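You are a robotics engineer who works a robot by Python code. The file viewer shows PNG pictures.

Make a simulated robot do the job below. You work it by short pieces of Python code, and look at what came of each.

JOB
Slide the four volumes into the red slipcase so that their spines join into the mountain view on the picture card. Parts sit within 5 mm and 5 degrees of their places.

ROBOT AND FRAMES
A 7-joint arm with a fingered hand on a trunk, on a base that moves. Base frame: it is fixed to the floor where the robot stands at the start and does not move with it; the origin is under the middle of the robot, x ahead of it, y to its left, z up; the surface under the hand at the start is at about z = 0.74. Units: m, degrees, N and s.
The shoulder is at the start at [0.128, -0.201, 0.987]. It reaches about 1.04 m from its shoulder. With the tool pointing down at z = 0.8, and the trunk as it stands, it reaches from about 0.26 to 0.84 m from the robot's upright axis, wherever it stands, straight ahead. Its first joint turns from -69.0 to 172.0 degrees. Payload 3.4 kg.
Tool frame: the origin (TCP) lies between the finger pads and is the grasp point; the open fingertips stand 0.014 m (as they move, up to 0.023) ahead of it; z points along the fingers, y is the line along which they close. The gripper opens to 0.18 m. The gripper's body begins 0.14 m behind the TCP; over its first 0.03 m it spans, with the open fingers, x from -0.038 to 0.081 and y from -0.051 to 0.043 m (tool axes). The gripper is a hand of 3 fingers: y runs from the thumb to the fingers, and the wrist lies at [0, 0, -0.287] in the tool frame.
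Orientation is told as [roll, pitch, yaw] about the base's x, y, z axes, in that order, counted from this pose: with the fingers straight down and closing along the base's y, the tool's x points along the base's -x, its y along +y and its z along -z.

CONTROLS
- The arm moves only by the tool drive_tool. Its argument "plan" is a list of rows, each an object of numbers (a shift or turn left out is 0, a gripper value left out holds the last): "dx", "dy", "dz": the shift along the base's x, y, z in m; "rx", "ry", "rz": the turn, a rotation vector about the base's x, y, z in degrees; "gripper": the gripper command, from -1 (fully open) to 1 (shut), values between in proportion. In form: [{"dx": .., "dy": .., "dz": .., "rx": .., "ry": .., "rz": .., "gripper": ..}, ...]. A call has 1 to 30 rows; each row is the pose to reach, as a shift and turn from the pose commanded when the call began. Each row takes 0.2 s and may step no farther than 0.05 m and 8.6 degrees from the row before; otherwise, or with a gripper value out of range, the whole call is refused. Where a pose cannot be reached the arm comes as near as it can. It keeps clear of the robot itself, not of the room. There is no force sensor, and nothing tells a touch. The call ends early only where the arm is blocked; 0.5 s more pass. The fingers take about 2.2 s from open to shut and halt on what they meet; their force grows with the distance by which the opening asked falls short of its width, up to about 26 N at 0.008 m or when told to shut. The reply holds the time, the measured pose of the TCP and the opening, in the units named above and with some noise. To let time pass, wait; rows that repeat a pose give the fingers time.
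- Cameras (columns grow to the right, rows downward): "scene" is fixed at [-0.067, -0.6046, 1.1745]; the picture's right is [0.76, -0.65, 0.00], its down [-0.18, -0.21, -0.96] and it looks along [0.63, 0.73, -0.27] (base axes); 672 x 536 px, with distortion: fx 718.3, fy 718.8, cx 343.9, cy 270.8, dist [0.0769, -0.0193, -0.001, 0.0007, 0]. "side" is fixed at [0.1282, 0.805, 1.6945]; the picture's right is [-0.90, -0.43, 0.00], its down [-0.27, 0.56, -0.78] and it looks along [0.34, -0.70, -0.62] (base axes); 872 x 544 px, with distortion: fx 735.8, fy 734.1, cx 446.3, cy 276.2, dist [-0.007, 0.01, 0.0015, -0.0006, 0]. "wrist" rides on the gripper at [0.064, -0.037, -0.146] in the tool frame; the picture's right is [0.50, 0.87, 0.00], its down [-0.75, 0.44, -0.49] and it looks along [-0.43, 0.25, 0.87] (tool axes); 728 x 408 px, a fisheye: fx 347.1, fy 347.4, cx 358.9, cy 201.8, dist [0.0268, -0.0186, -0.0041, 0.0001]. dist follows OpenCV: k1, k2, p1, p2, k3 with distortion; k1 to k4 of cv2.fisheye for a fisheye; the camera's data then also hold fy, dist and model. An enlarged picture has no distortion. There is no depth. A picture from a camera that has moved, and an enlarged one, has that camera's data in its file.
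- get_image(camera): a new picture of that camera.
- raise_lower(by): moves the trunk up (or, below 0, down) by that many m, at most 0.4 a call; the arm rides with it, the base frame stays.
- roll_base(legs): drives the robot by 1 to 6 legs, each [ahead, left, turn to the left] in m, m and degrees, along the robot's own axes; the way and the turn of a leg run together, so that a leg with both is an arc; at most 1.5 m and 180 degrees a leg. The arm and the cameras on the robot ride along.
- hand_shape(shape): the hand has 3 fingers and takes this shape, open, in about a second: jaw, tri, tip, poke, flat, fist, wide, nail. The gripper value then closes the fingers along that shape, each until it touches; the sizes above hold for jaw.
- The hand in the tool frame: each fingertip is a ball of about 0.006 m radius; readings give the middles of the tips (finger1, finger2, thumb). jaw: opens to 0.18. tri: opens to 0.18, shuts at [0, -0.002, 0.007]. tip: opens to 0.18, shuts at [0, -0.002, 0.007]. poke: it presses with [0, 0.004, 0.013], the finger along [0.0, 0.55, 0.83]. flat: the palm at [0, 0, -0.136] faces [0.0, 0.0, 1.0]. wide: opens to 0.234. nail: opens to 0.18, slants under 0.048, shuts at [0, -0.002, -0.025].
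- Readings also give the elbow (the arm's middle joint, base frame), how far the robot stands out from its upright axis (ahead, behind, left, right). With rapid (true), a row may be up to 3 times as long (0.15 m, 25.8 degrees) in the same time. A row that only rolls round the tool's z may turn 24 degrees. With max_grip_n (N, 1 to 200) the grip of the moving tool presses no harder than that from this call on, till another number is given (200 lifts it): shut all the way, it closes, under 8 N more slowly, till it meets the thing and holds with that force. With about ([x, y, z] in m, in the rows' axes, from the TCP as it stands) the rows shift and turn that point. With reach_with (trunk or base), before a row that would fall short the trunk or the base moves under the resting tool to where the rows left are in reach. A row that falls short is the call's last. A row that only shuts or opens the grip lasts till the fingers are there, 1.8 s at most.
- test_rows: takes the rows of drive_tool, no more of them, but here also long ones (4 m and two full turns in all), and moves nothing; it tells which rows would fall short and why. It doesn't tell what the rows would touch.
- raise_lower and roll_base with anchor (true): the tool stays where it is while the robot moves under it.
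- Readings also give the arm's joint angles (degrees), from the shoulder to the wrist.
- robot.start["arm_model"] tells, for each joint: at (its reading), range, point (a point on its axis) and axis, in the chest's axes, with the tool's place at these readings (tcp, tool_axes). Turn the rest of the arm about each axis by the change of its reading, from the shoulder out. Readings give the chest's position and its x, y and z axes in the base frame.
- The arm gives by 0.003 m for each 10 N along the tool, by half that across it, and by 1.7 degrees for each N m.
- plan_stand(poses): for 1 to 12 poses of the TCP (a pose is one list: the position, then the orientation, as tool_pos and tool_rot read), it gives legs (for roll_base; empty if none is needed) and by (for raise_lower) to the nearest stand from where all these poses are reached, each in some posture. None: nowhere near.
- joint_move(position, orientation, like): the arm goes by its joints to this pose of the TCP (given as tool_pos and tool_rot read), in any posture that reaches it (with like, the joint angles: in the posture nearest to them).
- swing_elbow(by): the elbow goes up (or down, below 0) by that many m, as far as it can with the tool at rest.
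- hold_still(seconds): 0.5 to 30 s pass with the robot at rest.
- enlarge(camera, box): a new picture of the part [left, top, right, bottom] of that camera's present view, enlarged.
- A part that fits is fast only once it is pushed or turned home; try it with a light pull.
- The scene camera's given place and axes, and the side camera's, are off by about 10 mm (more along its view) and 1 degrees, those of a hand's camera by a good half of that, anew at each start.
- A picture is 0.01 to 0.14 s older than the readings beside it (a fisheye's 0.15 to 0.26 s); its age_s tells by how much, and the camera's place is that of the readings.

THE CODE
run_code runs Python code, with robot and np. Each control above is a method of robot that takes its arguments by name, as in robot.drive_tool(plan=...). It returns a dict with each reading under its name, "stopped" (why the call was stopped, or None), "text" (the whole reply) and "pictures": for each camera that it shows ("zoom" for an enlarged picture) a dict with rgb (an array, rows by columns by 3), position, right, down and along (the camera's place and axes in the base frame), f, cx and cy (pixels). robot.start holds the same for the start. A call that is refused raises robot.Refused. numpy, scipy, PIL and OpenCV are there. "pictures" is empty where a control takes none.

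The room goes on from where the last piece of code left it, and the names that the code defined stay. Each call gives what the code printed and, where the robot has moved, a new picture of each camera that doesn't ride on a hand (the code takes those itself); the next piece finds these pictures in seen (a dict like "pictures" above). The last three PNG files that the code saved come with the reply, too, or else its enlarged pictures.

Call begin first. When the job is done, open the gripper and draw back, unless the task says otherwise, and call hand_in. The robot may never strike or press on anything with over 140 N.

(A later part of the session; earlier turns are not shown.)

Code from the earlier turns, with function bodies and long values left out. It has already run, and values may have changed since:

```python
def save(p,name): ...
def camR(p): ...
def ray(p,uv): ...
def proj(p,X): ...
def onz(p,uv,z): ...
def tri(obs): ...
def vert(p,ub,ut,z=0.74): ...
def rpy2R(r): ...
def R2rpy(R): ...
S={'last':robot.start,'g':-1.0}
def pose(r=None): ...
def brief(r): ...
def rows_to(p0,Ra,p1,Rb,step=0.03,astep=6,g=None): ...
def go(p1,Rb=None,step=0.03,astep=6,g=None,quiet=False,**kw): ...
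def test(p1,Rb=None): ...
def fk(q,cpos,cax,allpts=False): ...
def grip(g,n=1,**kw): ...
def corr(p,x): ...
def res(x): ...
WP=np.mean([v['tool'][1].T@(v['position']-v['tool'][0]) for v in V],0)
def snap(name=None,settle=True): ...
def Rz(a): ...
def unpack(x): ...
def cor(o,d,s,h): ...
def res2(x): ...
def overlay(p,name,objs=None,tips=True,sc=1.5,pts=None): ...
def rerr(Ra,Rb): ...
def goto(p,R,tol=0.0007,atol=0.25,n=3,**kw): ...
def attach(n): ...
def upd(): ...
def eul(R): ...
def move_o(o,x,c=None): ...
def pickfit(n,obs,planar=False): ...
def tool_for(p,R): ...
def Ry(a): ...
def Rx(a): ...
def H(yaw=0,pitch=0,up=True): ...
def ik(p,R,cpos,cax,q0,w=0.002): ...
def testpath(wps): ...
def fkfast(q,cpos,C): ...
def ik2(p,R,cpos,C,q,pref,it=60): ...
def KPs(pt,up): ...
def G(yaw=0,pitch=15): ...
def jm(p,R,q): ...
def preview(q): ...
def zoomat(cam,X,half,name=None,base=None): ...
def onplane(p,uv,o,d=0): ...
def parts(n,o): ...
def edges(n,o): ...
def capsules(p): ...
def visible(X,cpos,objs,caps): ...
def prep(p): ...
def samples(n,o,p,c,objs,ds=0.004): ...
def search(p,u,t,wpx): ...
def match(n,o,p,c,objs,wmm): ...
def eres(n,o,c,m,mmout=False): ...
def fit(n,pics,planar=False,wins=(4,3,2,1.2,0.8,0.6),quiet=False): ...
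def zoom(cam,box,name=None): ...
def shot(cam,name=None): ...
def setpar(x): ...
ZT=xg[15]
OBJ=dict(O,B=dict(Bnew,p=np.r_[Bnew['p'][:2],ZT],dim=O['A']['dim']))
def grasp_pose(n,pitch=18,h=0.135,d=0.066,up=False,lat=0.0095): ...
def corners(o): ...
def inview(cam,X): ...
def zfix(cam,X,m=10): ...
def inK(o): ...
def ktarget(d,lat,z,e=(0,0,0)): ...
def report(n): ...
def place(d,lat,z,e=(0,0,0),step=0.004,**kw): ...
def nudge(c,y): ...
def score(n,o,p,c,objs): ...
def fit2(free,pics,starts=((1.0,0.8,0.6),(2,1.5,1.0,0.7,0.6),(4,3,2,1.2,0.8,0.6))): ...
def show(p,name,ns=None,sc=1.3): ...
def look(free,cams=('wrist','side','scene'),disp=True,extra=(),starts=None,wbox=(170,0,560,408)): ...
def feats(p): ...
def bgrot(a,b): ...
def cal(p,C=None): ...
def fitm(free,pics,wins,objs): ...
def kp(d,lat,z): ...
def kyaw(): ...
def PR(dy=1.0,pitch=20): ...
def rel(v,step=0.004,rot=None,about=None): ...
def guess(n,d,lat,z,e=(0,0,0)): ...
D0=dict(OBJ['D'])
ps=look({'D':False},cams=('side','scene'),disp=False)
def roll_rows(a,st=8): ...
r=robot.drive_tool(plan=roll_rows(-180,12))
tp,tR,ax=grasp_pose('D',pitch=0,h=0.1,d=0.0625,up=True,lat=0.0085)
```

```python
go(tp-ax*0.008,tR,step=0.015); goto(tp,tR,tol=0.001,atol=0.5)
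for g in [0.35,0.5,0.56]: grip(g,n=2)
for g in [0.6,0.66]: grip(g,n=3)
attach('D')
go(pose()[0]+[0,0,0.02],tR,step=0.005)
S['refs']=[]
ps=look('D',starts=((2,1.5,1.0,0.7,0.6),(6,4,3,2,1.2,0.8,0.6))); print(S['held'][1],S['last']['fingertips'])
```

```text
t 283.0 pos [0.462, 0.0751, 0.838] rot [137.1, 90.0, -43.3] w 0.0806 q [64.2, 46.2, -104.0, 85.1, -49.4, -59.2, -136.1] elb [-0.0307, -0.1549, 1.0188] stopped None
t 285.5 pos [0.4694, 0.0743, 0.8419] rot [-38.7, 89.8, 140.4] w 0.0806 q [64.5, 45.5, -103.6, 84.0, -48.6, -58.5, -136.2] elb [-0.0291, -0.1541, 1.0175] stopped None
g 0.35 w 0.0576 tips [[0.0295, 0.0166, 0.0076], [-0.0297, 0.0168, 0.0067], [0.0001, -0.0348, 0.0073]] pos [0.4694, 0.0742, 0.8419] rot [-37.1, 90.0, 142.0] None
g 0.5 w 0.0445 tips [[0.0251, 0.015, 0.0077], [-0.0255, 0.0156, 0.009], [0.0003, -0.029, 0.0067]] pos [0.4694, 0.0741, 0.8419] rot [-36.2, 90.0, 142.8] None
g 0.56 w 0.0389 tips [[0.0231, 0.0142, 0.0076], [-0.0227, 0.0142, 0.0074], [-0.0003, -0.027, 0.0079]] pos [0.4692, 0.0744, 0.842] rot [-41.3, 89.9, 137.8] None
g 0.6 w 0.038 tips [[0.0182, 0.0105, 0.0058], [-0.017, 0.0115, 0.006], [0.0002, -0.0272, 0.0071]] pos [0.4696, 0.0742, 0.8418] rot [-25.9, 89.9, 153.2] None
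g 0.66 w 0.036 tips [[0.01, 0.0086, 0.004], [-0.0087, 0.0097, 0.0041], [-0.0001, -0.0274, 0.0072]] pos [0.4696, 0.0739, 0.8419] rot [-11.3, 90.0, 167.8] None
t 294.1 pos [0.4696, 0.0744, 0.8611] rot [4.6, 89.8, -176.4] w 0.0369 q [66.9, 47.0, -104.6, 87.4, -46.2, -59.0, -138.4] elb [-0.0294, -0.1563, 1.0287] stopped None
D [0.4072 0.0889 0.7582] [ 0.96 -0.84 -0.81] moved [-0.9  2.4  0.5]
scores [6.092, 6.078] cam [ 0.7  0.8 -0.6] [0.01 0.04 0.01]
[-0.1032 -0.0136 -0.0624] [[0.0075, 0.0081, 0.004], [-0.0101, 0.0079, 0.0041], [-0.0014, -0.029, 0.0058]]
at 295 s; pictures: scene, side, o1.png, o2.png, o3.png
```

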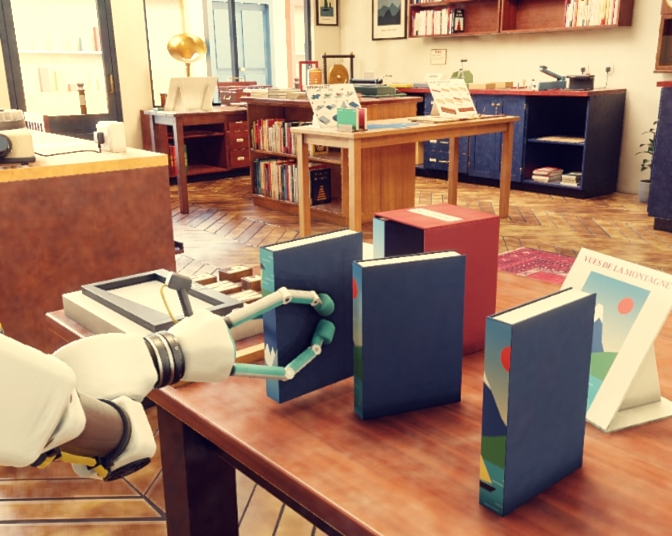

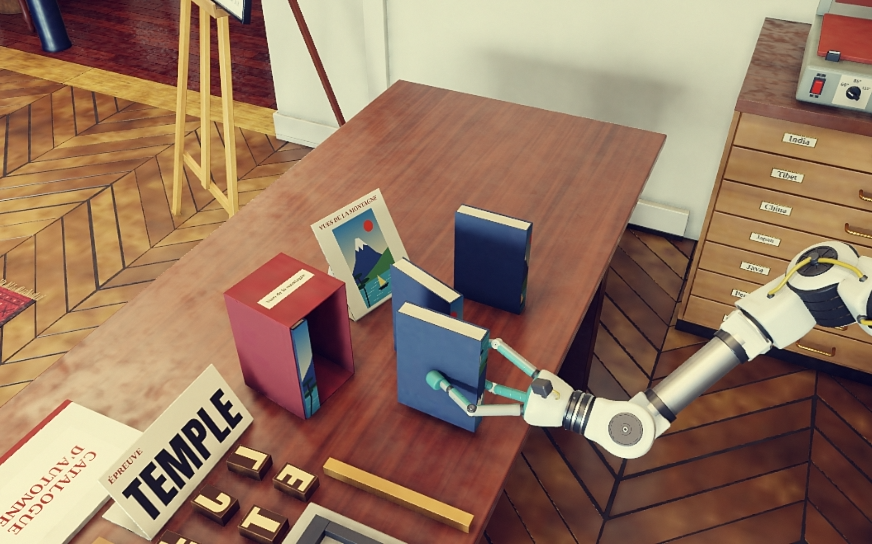

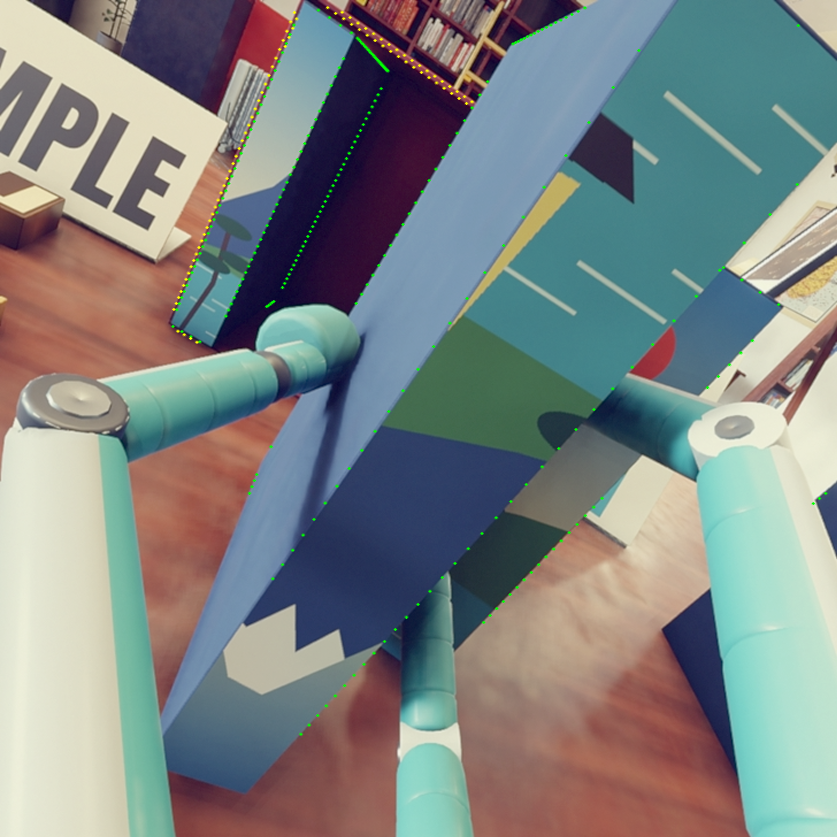

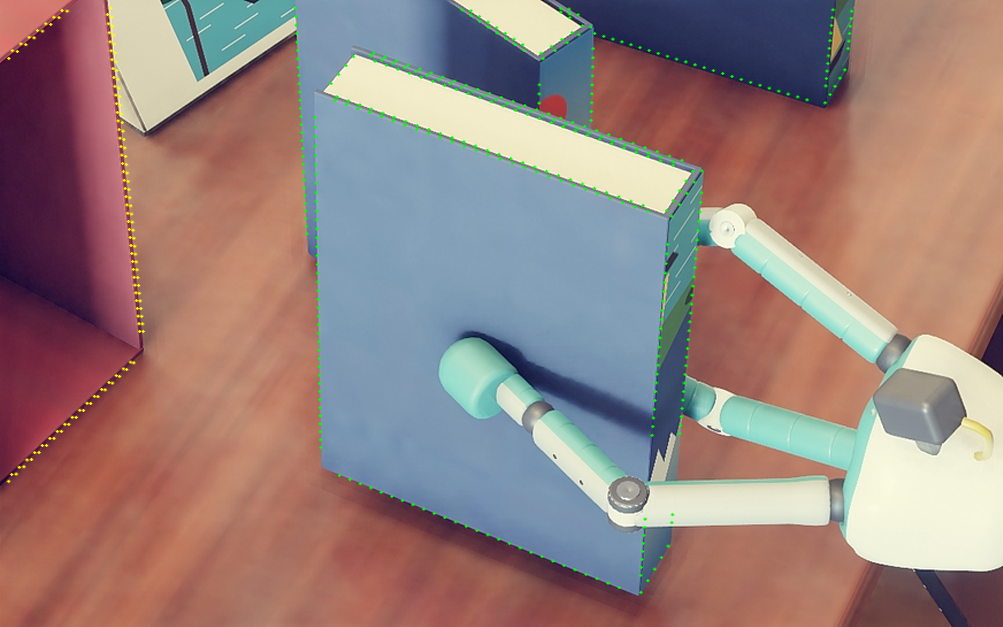

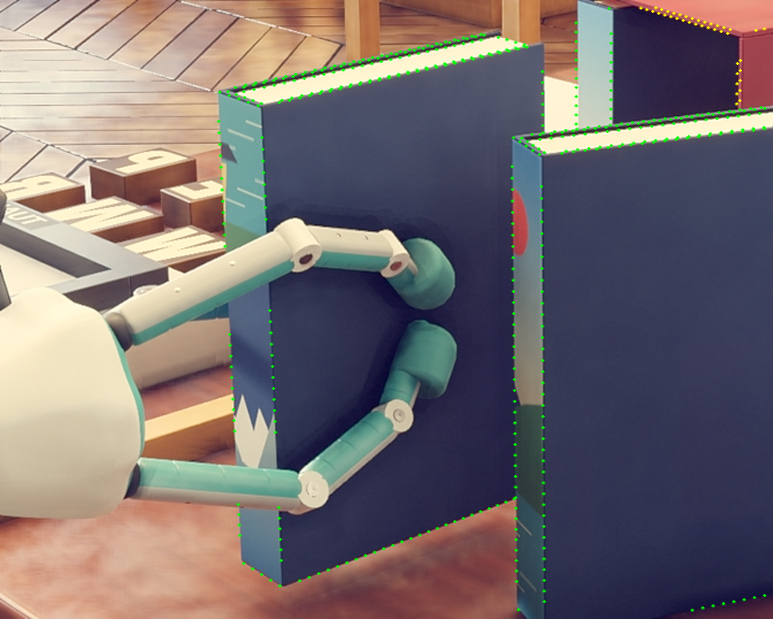

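```python
go((0.47,0.155,0.885),tR,step=0.015)
r=robot.drive_tool(plan=roll_rows(180,6.5)); S['last']=r; brief(r)
upd()
# the book is symmetric top to bottom: rename its frame so that z is up again
o=OBJ['D']; OBJ['D']=dict(o,p=cor(o,0,0,1),R=o['R']@Rx(180)); attach('D')
ps=look('D',starts=((2,1.5,1.0,0.7,0.6),(6,4,3,2,1.2,0.8,0.6))); print(S['held'][1],S['last']['fingertips'])
```

```text
t 296.3 pos [0.4706, 0.1552, 0.8843] rot [26.6, 89.6, -154.0] w 0.0367 q [67.3, 39.8, -102.6, 90.5, -39.8, -64.3, -148.1] elb [-0.0006, -0.123, 1.0151] stopped None
t 302.3 pos [0.469, 0.1553, 0.8838] rot [0.9, -89.3, -1.7] w 0.037 q [36.6, 31.8, -57.4, 88.6, -52.4, -46.5, 8.5] elb [-0.0844, -0.0756, 0.8923] stopped None
D [0.4075 0.1466 0.7821] [-1.64 -0.86 -1.96] moved [ 1.4  4.  -3.5]
scores [2.694, 6.048] cam [0.3 0.2 0.1] [ 0.01  0.02 -0.01]
[ 0.1029 -0.0095 -0.0601] [[0.0106, 0.0081, 0.0053], [-0.0082, 0.0092, 0.0038], [0.0, -0.0286, 0.0056]]
at 303 s; pictures: scene, side, o1.png, o2.png, o3.png
```

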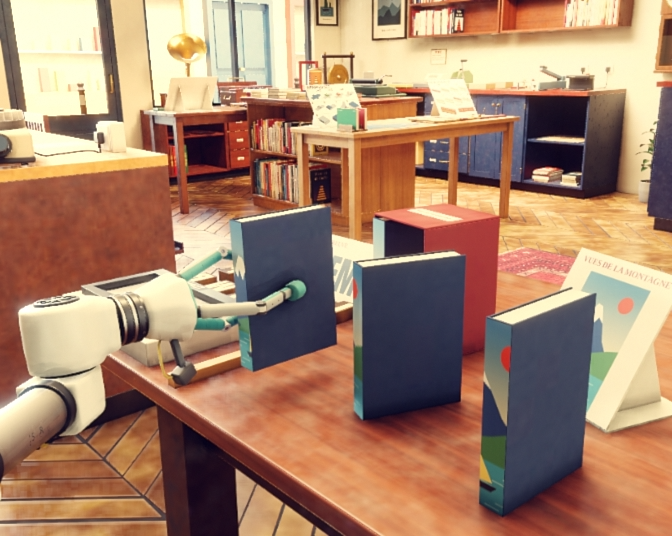

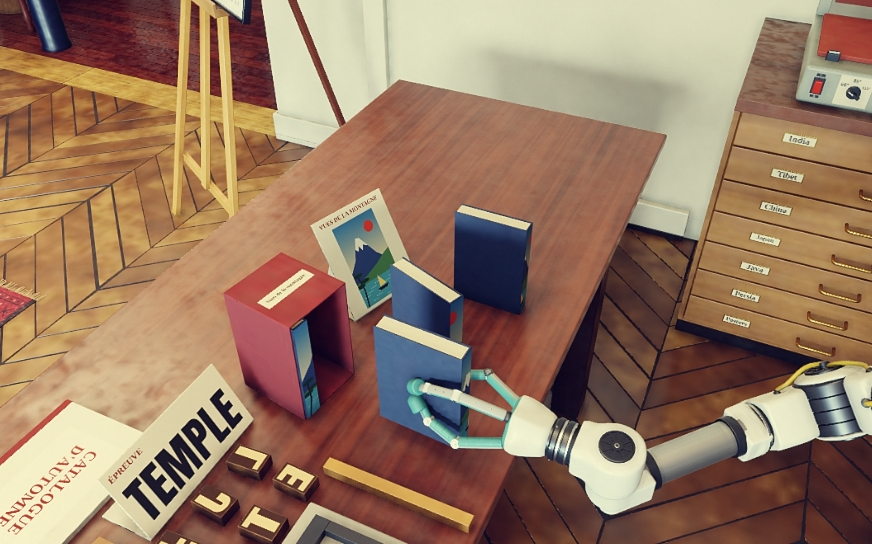

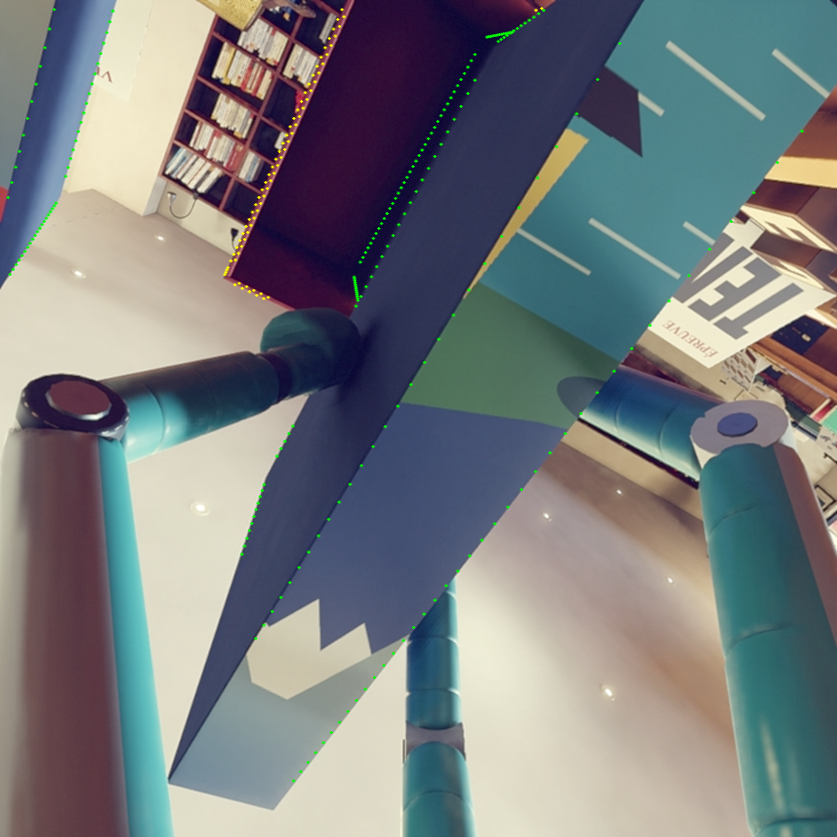

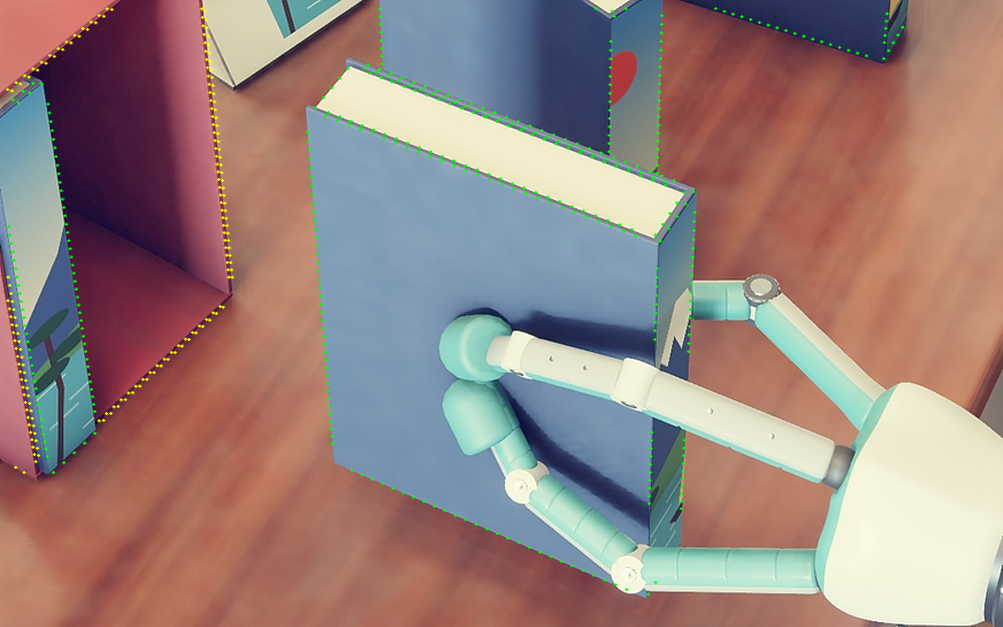

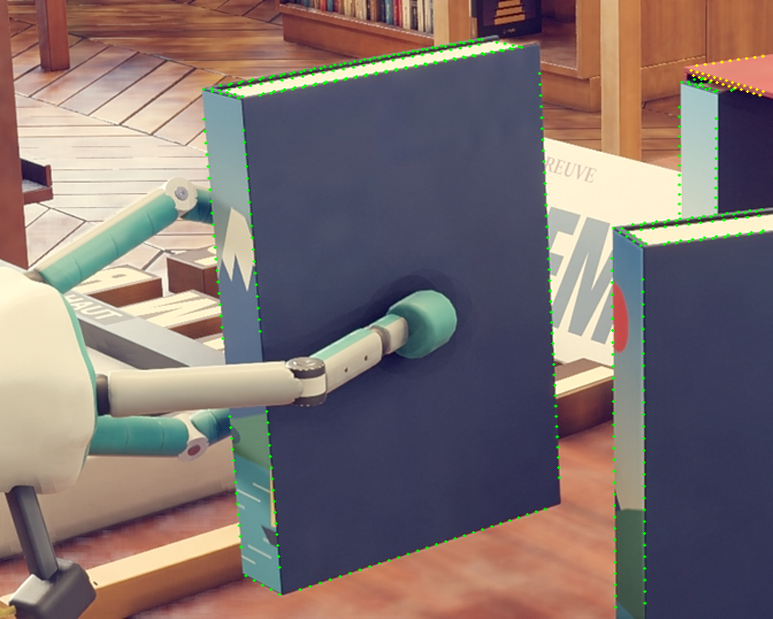

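```python
tp,tR=tool_for((0.405,0.155,ZT+0.008),Rz(-6)); go(tp,tR,step=0.008,astep=1.5)
ps=look('D',disp=False,starts=((2,1.5,1.0,0.7,0.6),(4,3,2,1.2,0.8,0.6)))
tp,tR=tool_for((0.405,0.155,ZT-0.001),Rz(-6)); go(tp,tR,step=0.002,astep=0.5)
for g in [0.56,0.5,0.44,0.36,0.1]: grip(g,n=2)
S['held']=None
OBJ['D']=dict(OBJ['D'],p=np.array([0.405,0.155,ZT]),R=Rz(-6))
ps=look({'D':True})
```

```text
t 304.7 pos [0.4694, 0.1568, 0.8498] rot [43.7, -87.7, -48.3] w 0.0372 q [35.4, 28.3, -57.8, 84.1, -55.2, -49.8, 12.1] elb [-0.0838, -0.059, 0.8777] stopped None
D [0.4053 0.1542 0.7475] [-0.09  0.08 -5.88] moved [-2.  -0.7 -1. ]
scores [6.024, 6.024] cam [ 0.2  0.1 -0.4] [-0.04  0.03  0.03]
t 306.7 pos [0.4681, 0.1575, 0.8415] rot [44.4, -87.7, -49.1] w 0.0372 q [35.1, 27.9, -58.0, 82.7, -56.6, -49.4, 13.6] elb [-0.0849, -0.0567, 0.8741] stopped None
g 0.56 w 0.0402 tips [[0.011, 0.0104, 0.0046], [-0.009, 0.0098, 0.0042], [0.0003, -0.03, 0.0064]] pos [0.4687, 0.1561, 0.8405] rot [46.7, -87.7, -51.8] None
g 0.5 w 0.0449 tips [[0.0153, 0.0099, 0.0058], [-0.0135, 0.0096, 0.0051], [-0.0003, -0.0315, 0.0059]] pos [0.4685, 0.156, 0.8401] rot [45.8, -87.7, -50.9] None
g 0.44 w 0.0498 tips [[0.0282, 0.0163, 0.0089], [-0.0261, 0.016, 0.007], [-0.0006, -0.0315, 0.0083]] pos [0.4685, 0.1557, 0.8402] rot [46.0, -87.6, -51.0] None
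g 0.36 w 0.0565 tips [[0.0292, 0.017, 0.0074], [-0.0302, 0.0182, 0.007], [0.0004, -0.0345, 0.0082]] pos [0.4685, 0.1559, 0.8402] rot [46.0, -87.6, -51.1] None
g 0.1 w 0.0812 tips [[0.0401, 0.0237, 0.0076], [-0.0407, 0.0236, 0.0069], [0.0001, -0.047, 0.0079]] pos [0.4685, 0.1559, 0.8403] rot [46.1, -87.6, -51.1] None
D [0.4046 0.1552 0.7395] [ 0.    0.   -5.78] moved [-0.3  0.5 -0. ]
scores [5.97, 5.97, 5.97] cam [ 0.1  0.7 -0.2] [-0.04  0.02  0.06]
at 312 s; pictures: scene, side, o1.png, o2.png, o3.png
```

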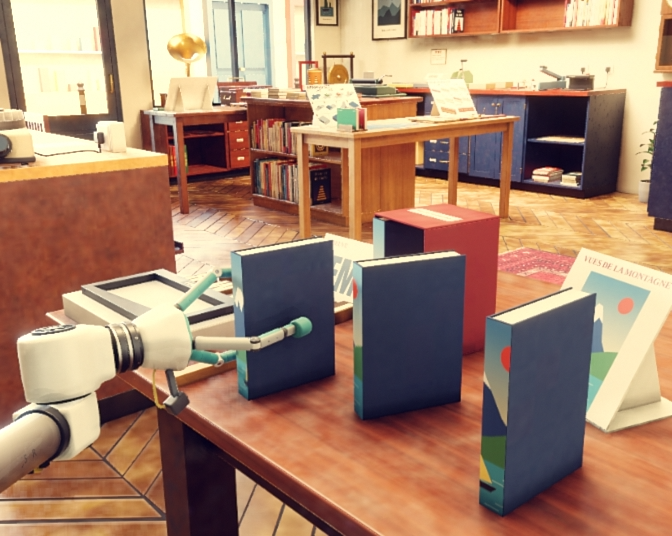

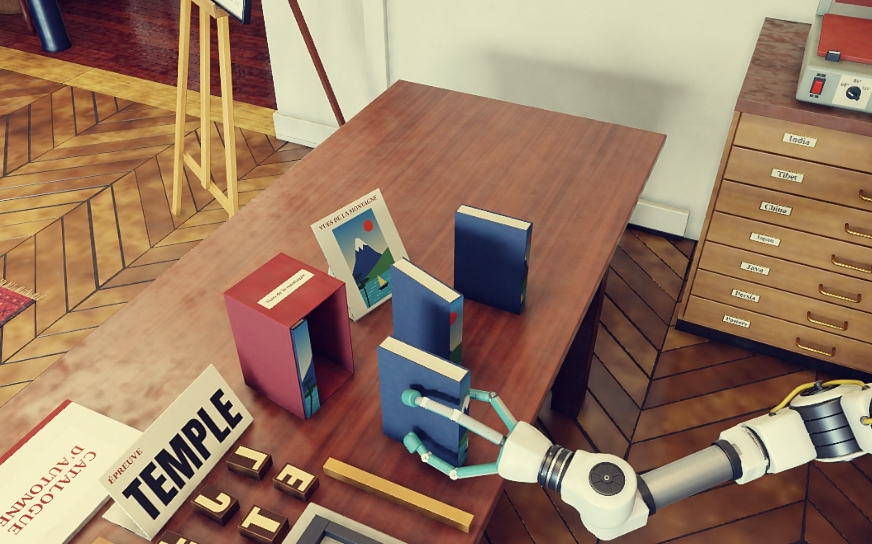

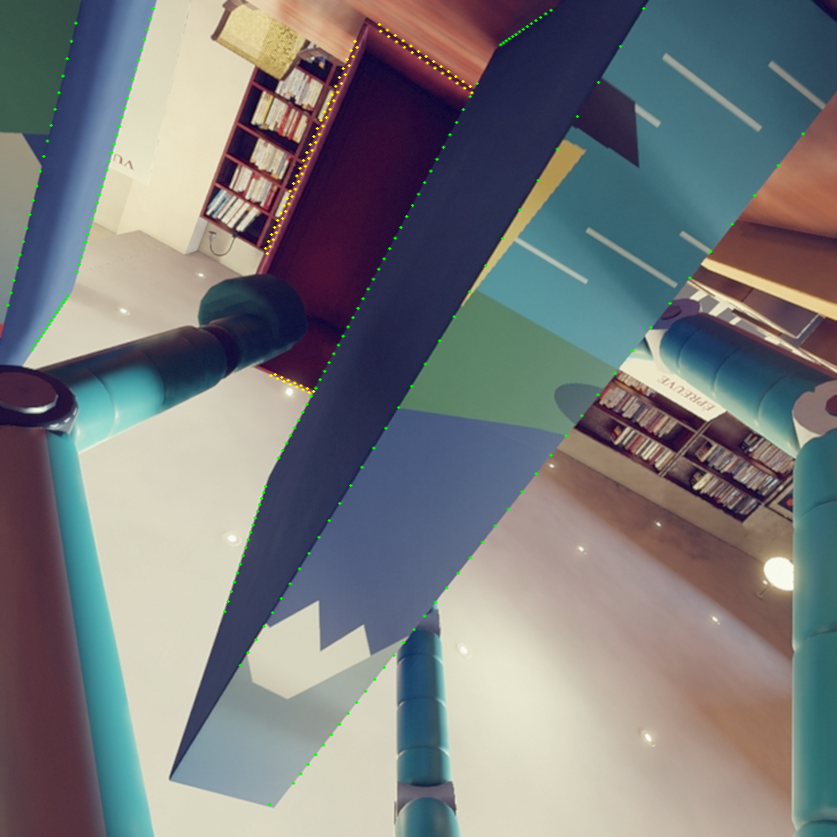

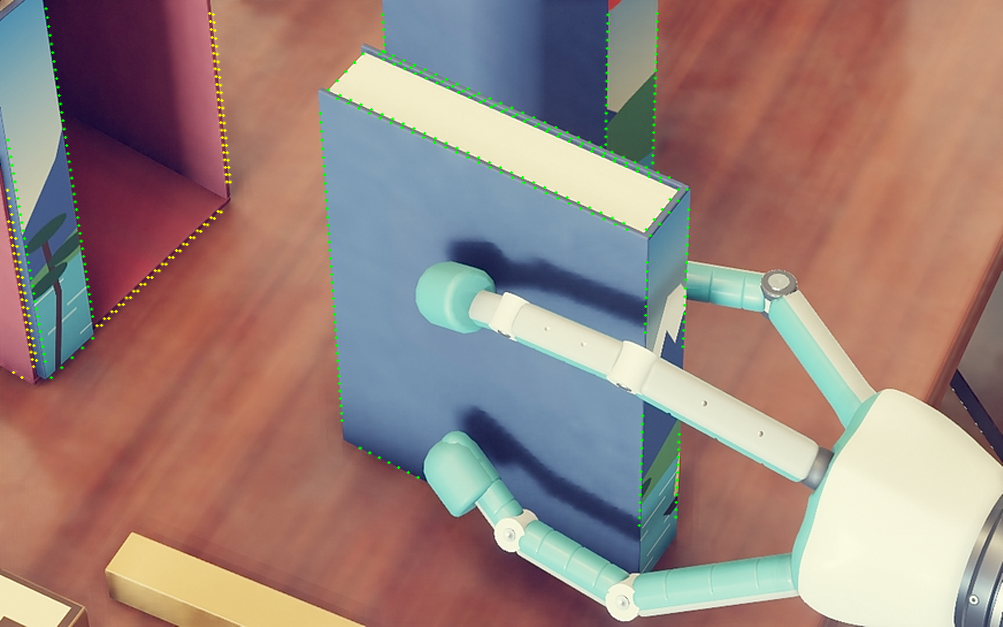

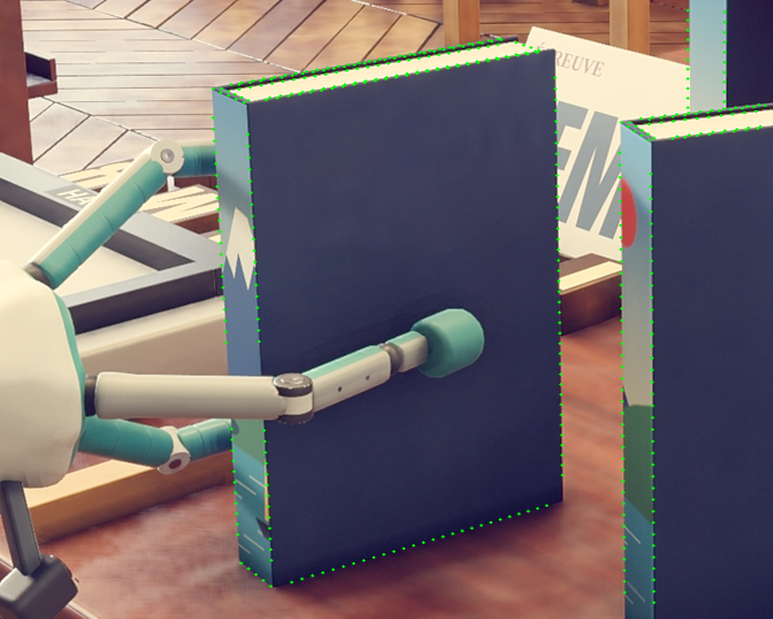

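```python
tp,tR,ax=grasp_pose('D',d=0.0635,lat=0.009)
goto(tp,tR,step=0.008,astep=3,tol=0.001,atol=0.5)
def close():
    for g in [0.35,0.5,0.56]: grip(g,n=2)
    for g in [0.6,0.65]: grip(g,n=3)
close(); attach('D')
go(pose()[0]+[0,0,0.018],tR,step=0.005)
r=robot.roll_base(legs=[[0.11,0,0]],anchor=True); S['last']=r; brief(r); print(r['robot x, y, heading'])
ps=look('D',disp=False,starts=((2,1.5,1.0,0.7,0.6),(6,4,3,2,1.2,0.8,0.6))); print(S['held'][1],S['last']['fingertips'])
S['refs']=['K','A']
ps=look({'A':True,'K':True},cams=('side','scene'),disp=True,starts=((1.0,0.8,0.6),(2,1.5,1.0,0.7,0.6))); report('A')
```

```text
t 313.9 pos [0.4684, 0.1585, 0.875] rot [0.5, -72.1, -6.0] w 0.0812 q [41.1, 28.9, -57.1, 97.6, -21.8, -61.9, -15.7] elb [-0.0585, -0.0642, 0.8957] stopped None
g 0.35 w 0.0576 tips [[0.0299, 0.0172, 0.0066], [-0.03, 0.0173, 0.0067], [0.0, -0.0359, 0.0068]] pos [0.4685, 0.1587, 0.8751] rot [0.6, -72.0, -6.1] None
g 0.5 w 0.0466 tips [[0.0259, 0.0151, 0.0084], [-0.026, 0.0138, 0.007], [-0.0005, -0.0303, 0.0078]] pos [0.4684, 0.1585, 0.8751] rot [0.5, -72.0, -6.1] None
g 0.56 w 0.0417 tips [[0.0181, 0.0099, 0.0059], [-0.0199, 0.0106, 0.0058], [0.0002, -0.0281, 0.0071]] pos [0.4685, 0.1587, 0.875] rot [0.7, -71.9, -6.1] None
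g 0.6 w 0.0396 tips [[0.0139, 0.0091, 0.0053], [-0.0155, 0.0099, 0.005], [0.0009, -0.0281, 0.0064]] pos [0.4687, 0.1587, 0.8749] rot [0.7, -71.9, -6.1] None
g 0.65 w 0.0388 tips [[0.0092, 0.0076, 0.0025], [-0.0092, 0.0085, 0.0037], [0.0009, -0.0281, 0.0064]] pos [0.4697, 0.159, 0.8746] rot [0.7, -71.9, -6.1] None
t 321.6 pos [0.4684, 0.1587, 0.8919] rot [0.4, -72.0, -6.5] w 0.0395 q [42.1, 28.8, -56.6, 99.3, -20.6, -64.1, -17.3] elb [-0.052, -0.0617, 0.8997] stopped None
t 324.6 pos [0.4692, 0.1591, 0.893] rot [0.4, -72.1, -6.3] w 0.0387 q [32.8, 35.0, -58.4, 117.8, -26.4, -74.5, -16.0] elb [0.0006, -0.0965, 0.8849] stopped None
[-0.2176, 0.303, 0.1]
D [0.4036 0.1561 0.758 ] [-0.35  0.15 -5.89] moved [-0.2  1.4  0.2]
scores [6.223, 6.223] cam [ 0.1  0.8 -0.2] [-0.04  0.02  0.01]
[ 0.1481 -0.01   -0.0206] [[0.0085, 0.0084, 0.004], [-0.0088, 0.0086, 0.0032], [0.0002, -0.0288, 0.0051]]
A [0.6675 0.1697 0.7429] [ 0.04  0.14 -8.2 ] moved [1.1 0.1 0. ]
K [0.6646 0.124  0.7395] [ 0.    0.   -8.77] moved [ 1.  -0.1  0. ]
scores [6.069, 6.069] cam [0. 0. 0.] [0. 0. 0.]
A in case: p [-4.1 45.5  3.4] rpy [0.04 0.14 0.57]
   fore L bot [135.3  61.6   3.1]   fore L top [135.8  61.5 202.6]   fore R bot [135.6  32.3   3. ]   fore R top [136.1  32.1 202.6]   spine L bot [-4.2 60.2  3.4]   spine L top [ -3.7  60.1 202.9]
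at 326 s; pictures: scene, side, o1.png, o2.png
```

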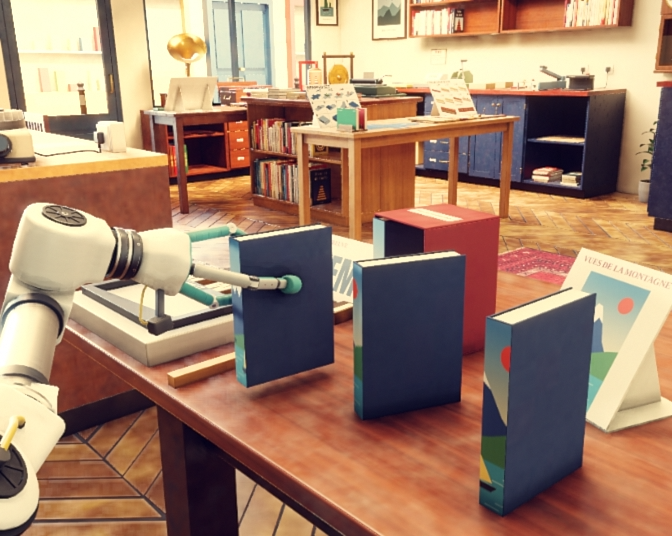

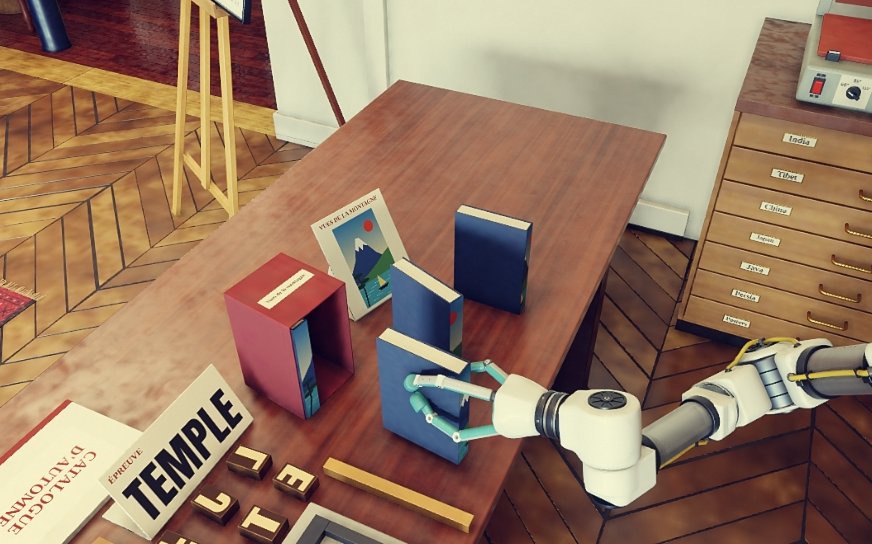

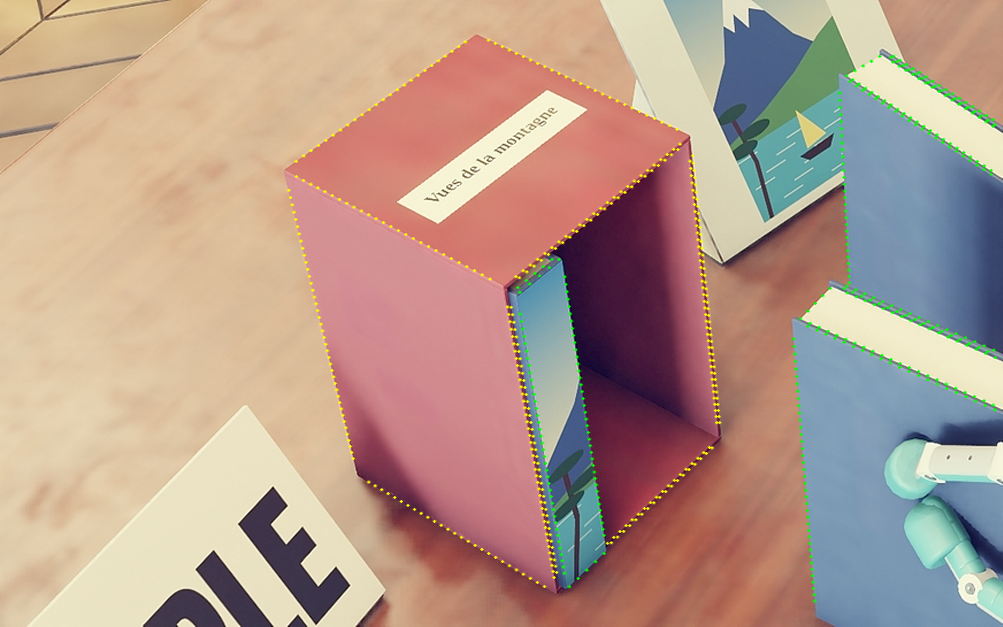

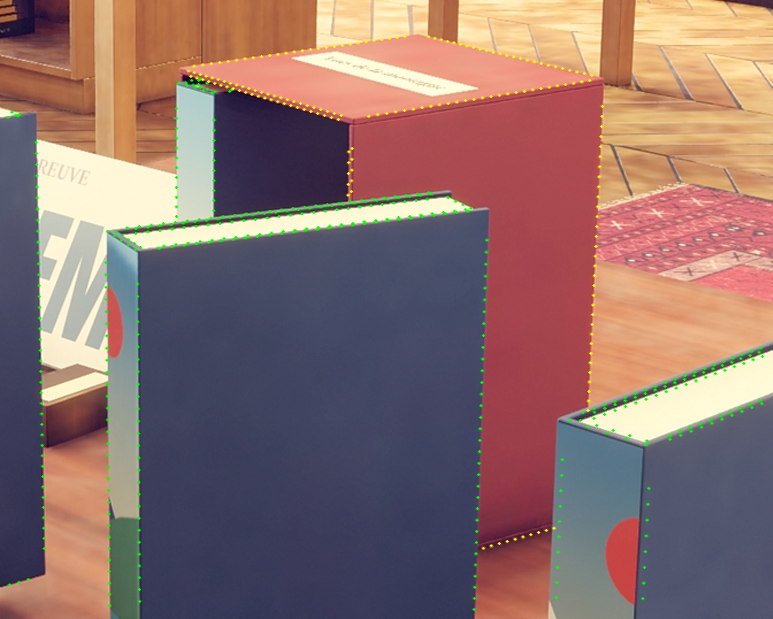

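```python
guess('A',-0.0041,0.0456,0.0031,(0,0,0.1))
place(-0.165,0.0128,0.009,step=0.015)
r=robot.swing_elbow(by=0.04); S['last']=r
place(-0.152,0.0128,0.0047)
ps=look({'D':False,'K':True}); report('D')
```

```text
t 327.6 pos [0.5678, 0.1609, 0.8837] rot [1.7, -72.4, -10.2] w 0.039 q [40.6, 27.3, -56.7, 99.3, -23.8, -66.9, -15.4] elb [0.0514, -0.0522, 0.8924] stopped None
t 329.8 pos [0.582, 0.1597, 0.8782] rot [0.7, -72.6, -9.9] w 0.0393 q [51.0, 32.2, -70.9, 96.9, -19.6, -68.7, -3.8] elb [0.0864, -0.0776, 0.9408] stopped None
D [0.5182 0.1599 0.7424] [ 0.05 -0.49 -9.4 ] moved [ 0.1 -1.7 -0.4]
K [0.6647 0.1241 0.7395] [ 0.    0.   -8.77] moved [0.1 0.1 0. ]
scores [5.762, 6.066, 6.066] cam [ 0.5 -0.7 -0.6] [-0.03  0.07 -0.02]
D in case: p [-150.2   13.1    3. ] rpy [ 0.05 -0.49 -0.63]
   fore L bot [-10.5  26.2   4.2]   fore L top [-12.2  26.  203.7]   fore R bot [-10.8  -3.1   4.2]   fore R top [-12.6  -3.3 203.7]   spine L bot [-150.    27.8    3. ]   spine L top [-151.8   27.6  202.5]
at 330 s; pictures: scene, side, o1.png, o2.png, o3.png
```

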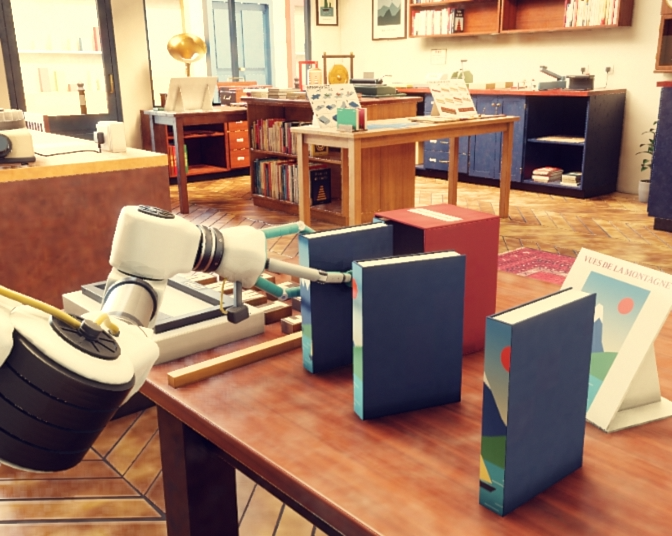

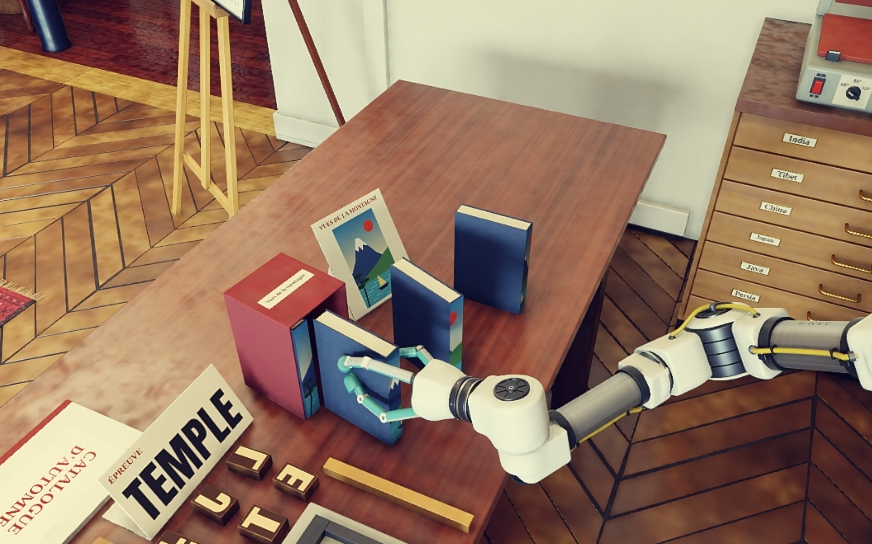

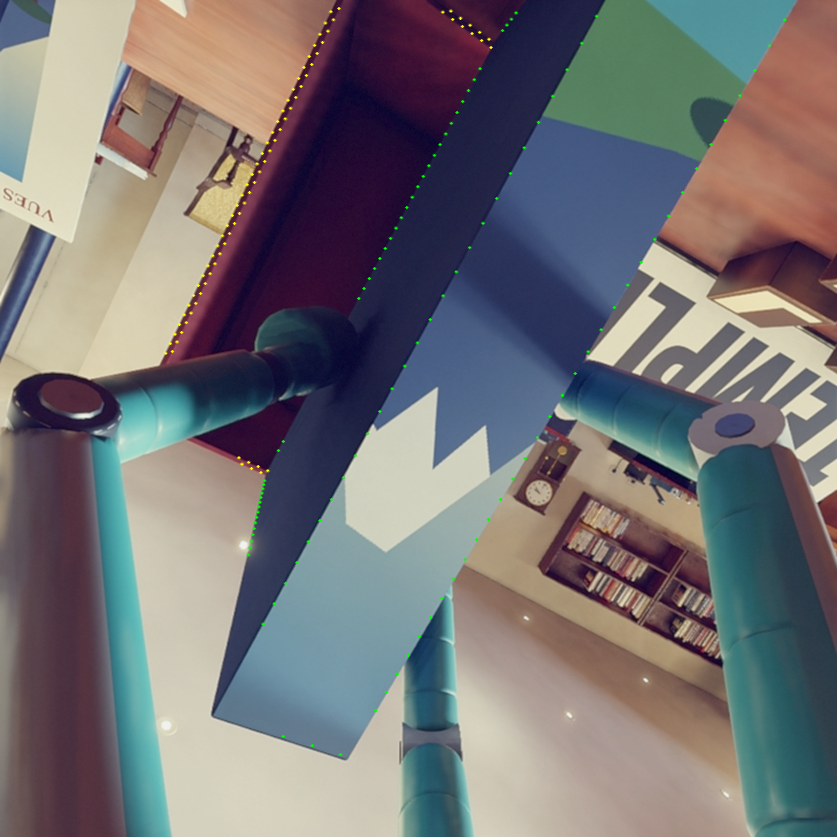

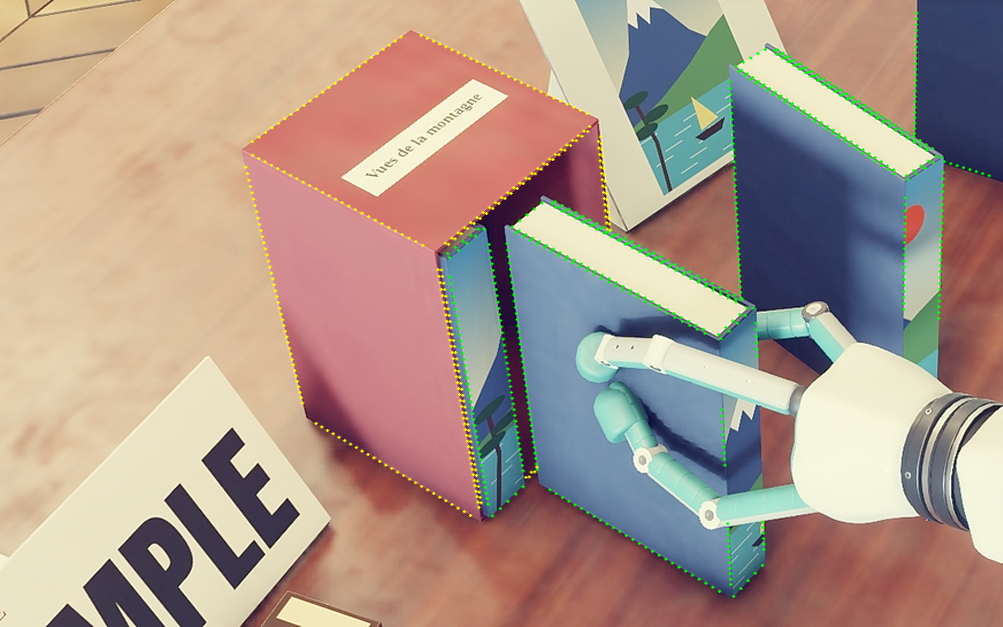

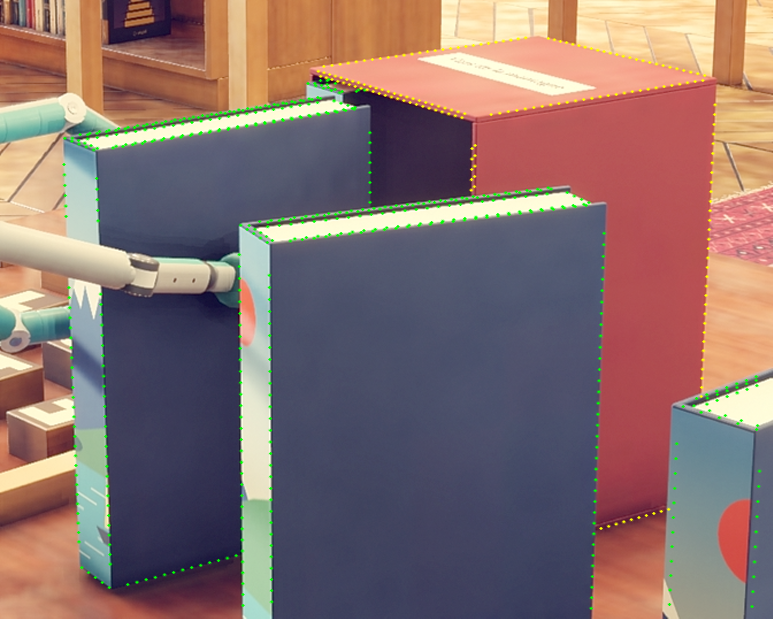

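```python
rel([0.007,0.001,0.0005],step=0.003)
ps=look({'D':False,'K':True},disp=False,starts=((2,1.5,1.0,0.7,0.6),)); report('D')
K=OBJ['K']; fz=(K['R'].T@(cor(OBJ['D'],1,0,0)-K['p']))[2]; print(fz)
rel([0.022,0.0005,float(np.clip(0.0046-fz,-0.001,0.0015))*0.0],step=0.003) if 0.0037<fz<0.0054 else print('adjust first')
ps=look({'D':False,'K':True}); report('D')
```

```text
t 331.3 pos [0.5888, 0.1599, 0.8781] rot [0.8, -72.5, -9.9] w 0.0393 q [51.5, 31.8, -70.7, 95.6, -19.2, -68.0, -4.0] elb [0.0869, -0.0756, 0.9397] stopped None
tcp in case [-80.4  23.8 138.6]
D [0.525  0.1595 0.7432] [ 0.07 -0.48 -9.32] moved [0.1 0.  0.6]
K [0.6646 0.1241 0.7395] [ 0.    0.   -8.77] moved [-0.1 -0.   0. ]
scores [6.004] cam [ 0.1 -0.1 -0.5] [-0.05  0.06 -0.02]
D in case: p [-143.4   13.7    3.7] rpy [ 0.07 -0.48 -0.55]
   fore L bot [-3.7 27.   4.9]   fore L top [ -5.4  26.8 204.4]   fore R bot [-4.  -2.3  4.8]   fore R top [ -5.6  -2.5 204.3]   spine L bot [-143.2   28.4    3.7]   spine L top [-144.9   28.1  203.2]
0.004866084947253593
t 333.8 pos [0.6105, 0.1554, 0.8783] rot [0.7, -72.6, -9.9] w 0.0393 q [52.9, 30.5, -70.3, 91.5, -18.4, -65.3, -4.3] elb [0.0981, -0.0673, 0.9469] stopped None
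tcp in case [-58.2  22.7 138.8]
D [0.5466 0.1568 0.7436] [ 0.06 -0.5  -9.36] moved [-0.2  1.4  0.4]
K [0.6646 0.124  0.7395] [ 0.    0.   -8.76] moved [ 0.  -0.1  0. ]
scores [5.87, 5.875, 5.87] cam [ 0.6  0.5 -0.3] [-0.02  0.03  0.07]
D in case: p [-121.6   14.4    4.1] rpy [ 0.06 -0.5  -0.61]
   fore L bot [18.  27.6  5.3]   fore L top [ 16.3  27.4 204.8]   fore R bot [17.7 -1.7  5.3]   fore R top [ 16.   -1.9 204.8]   spine L bot [-121.5   29.1    4.1]   spine L top [-123.2   28.9  203.6]
at 334 s; pictures: scene, side, o1.png, o2.png, o3.png
```

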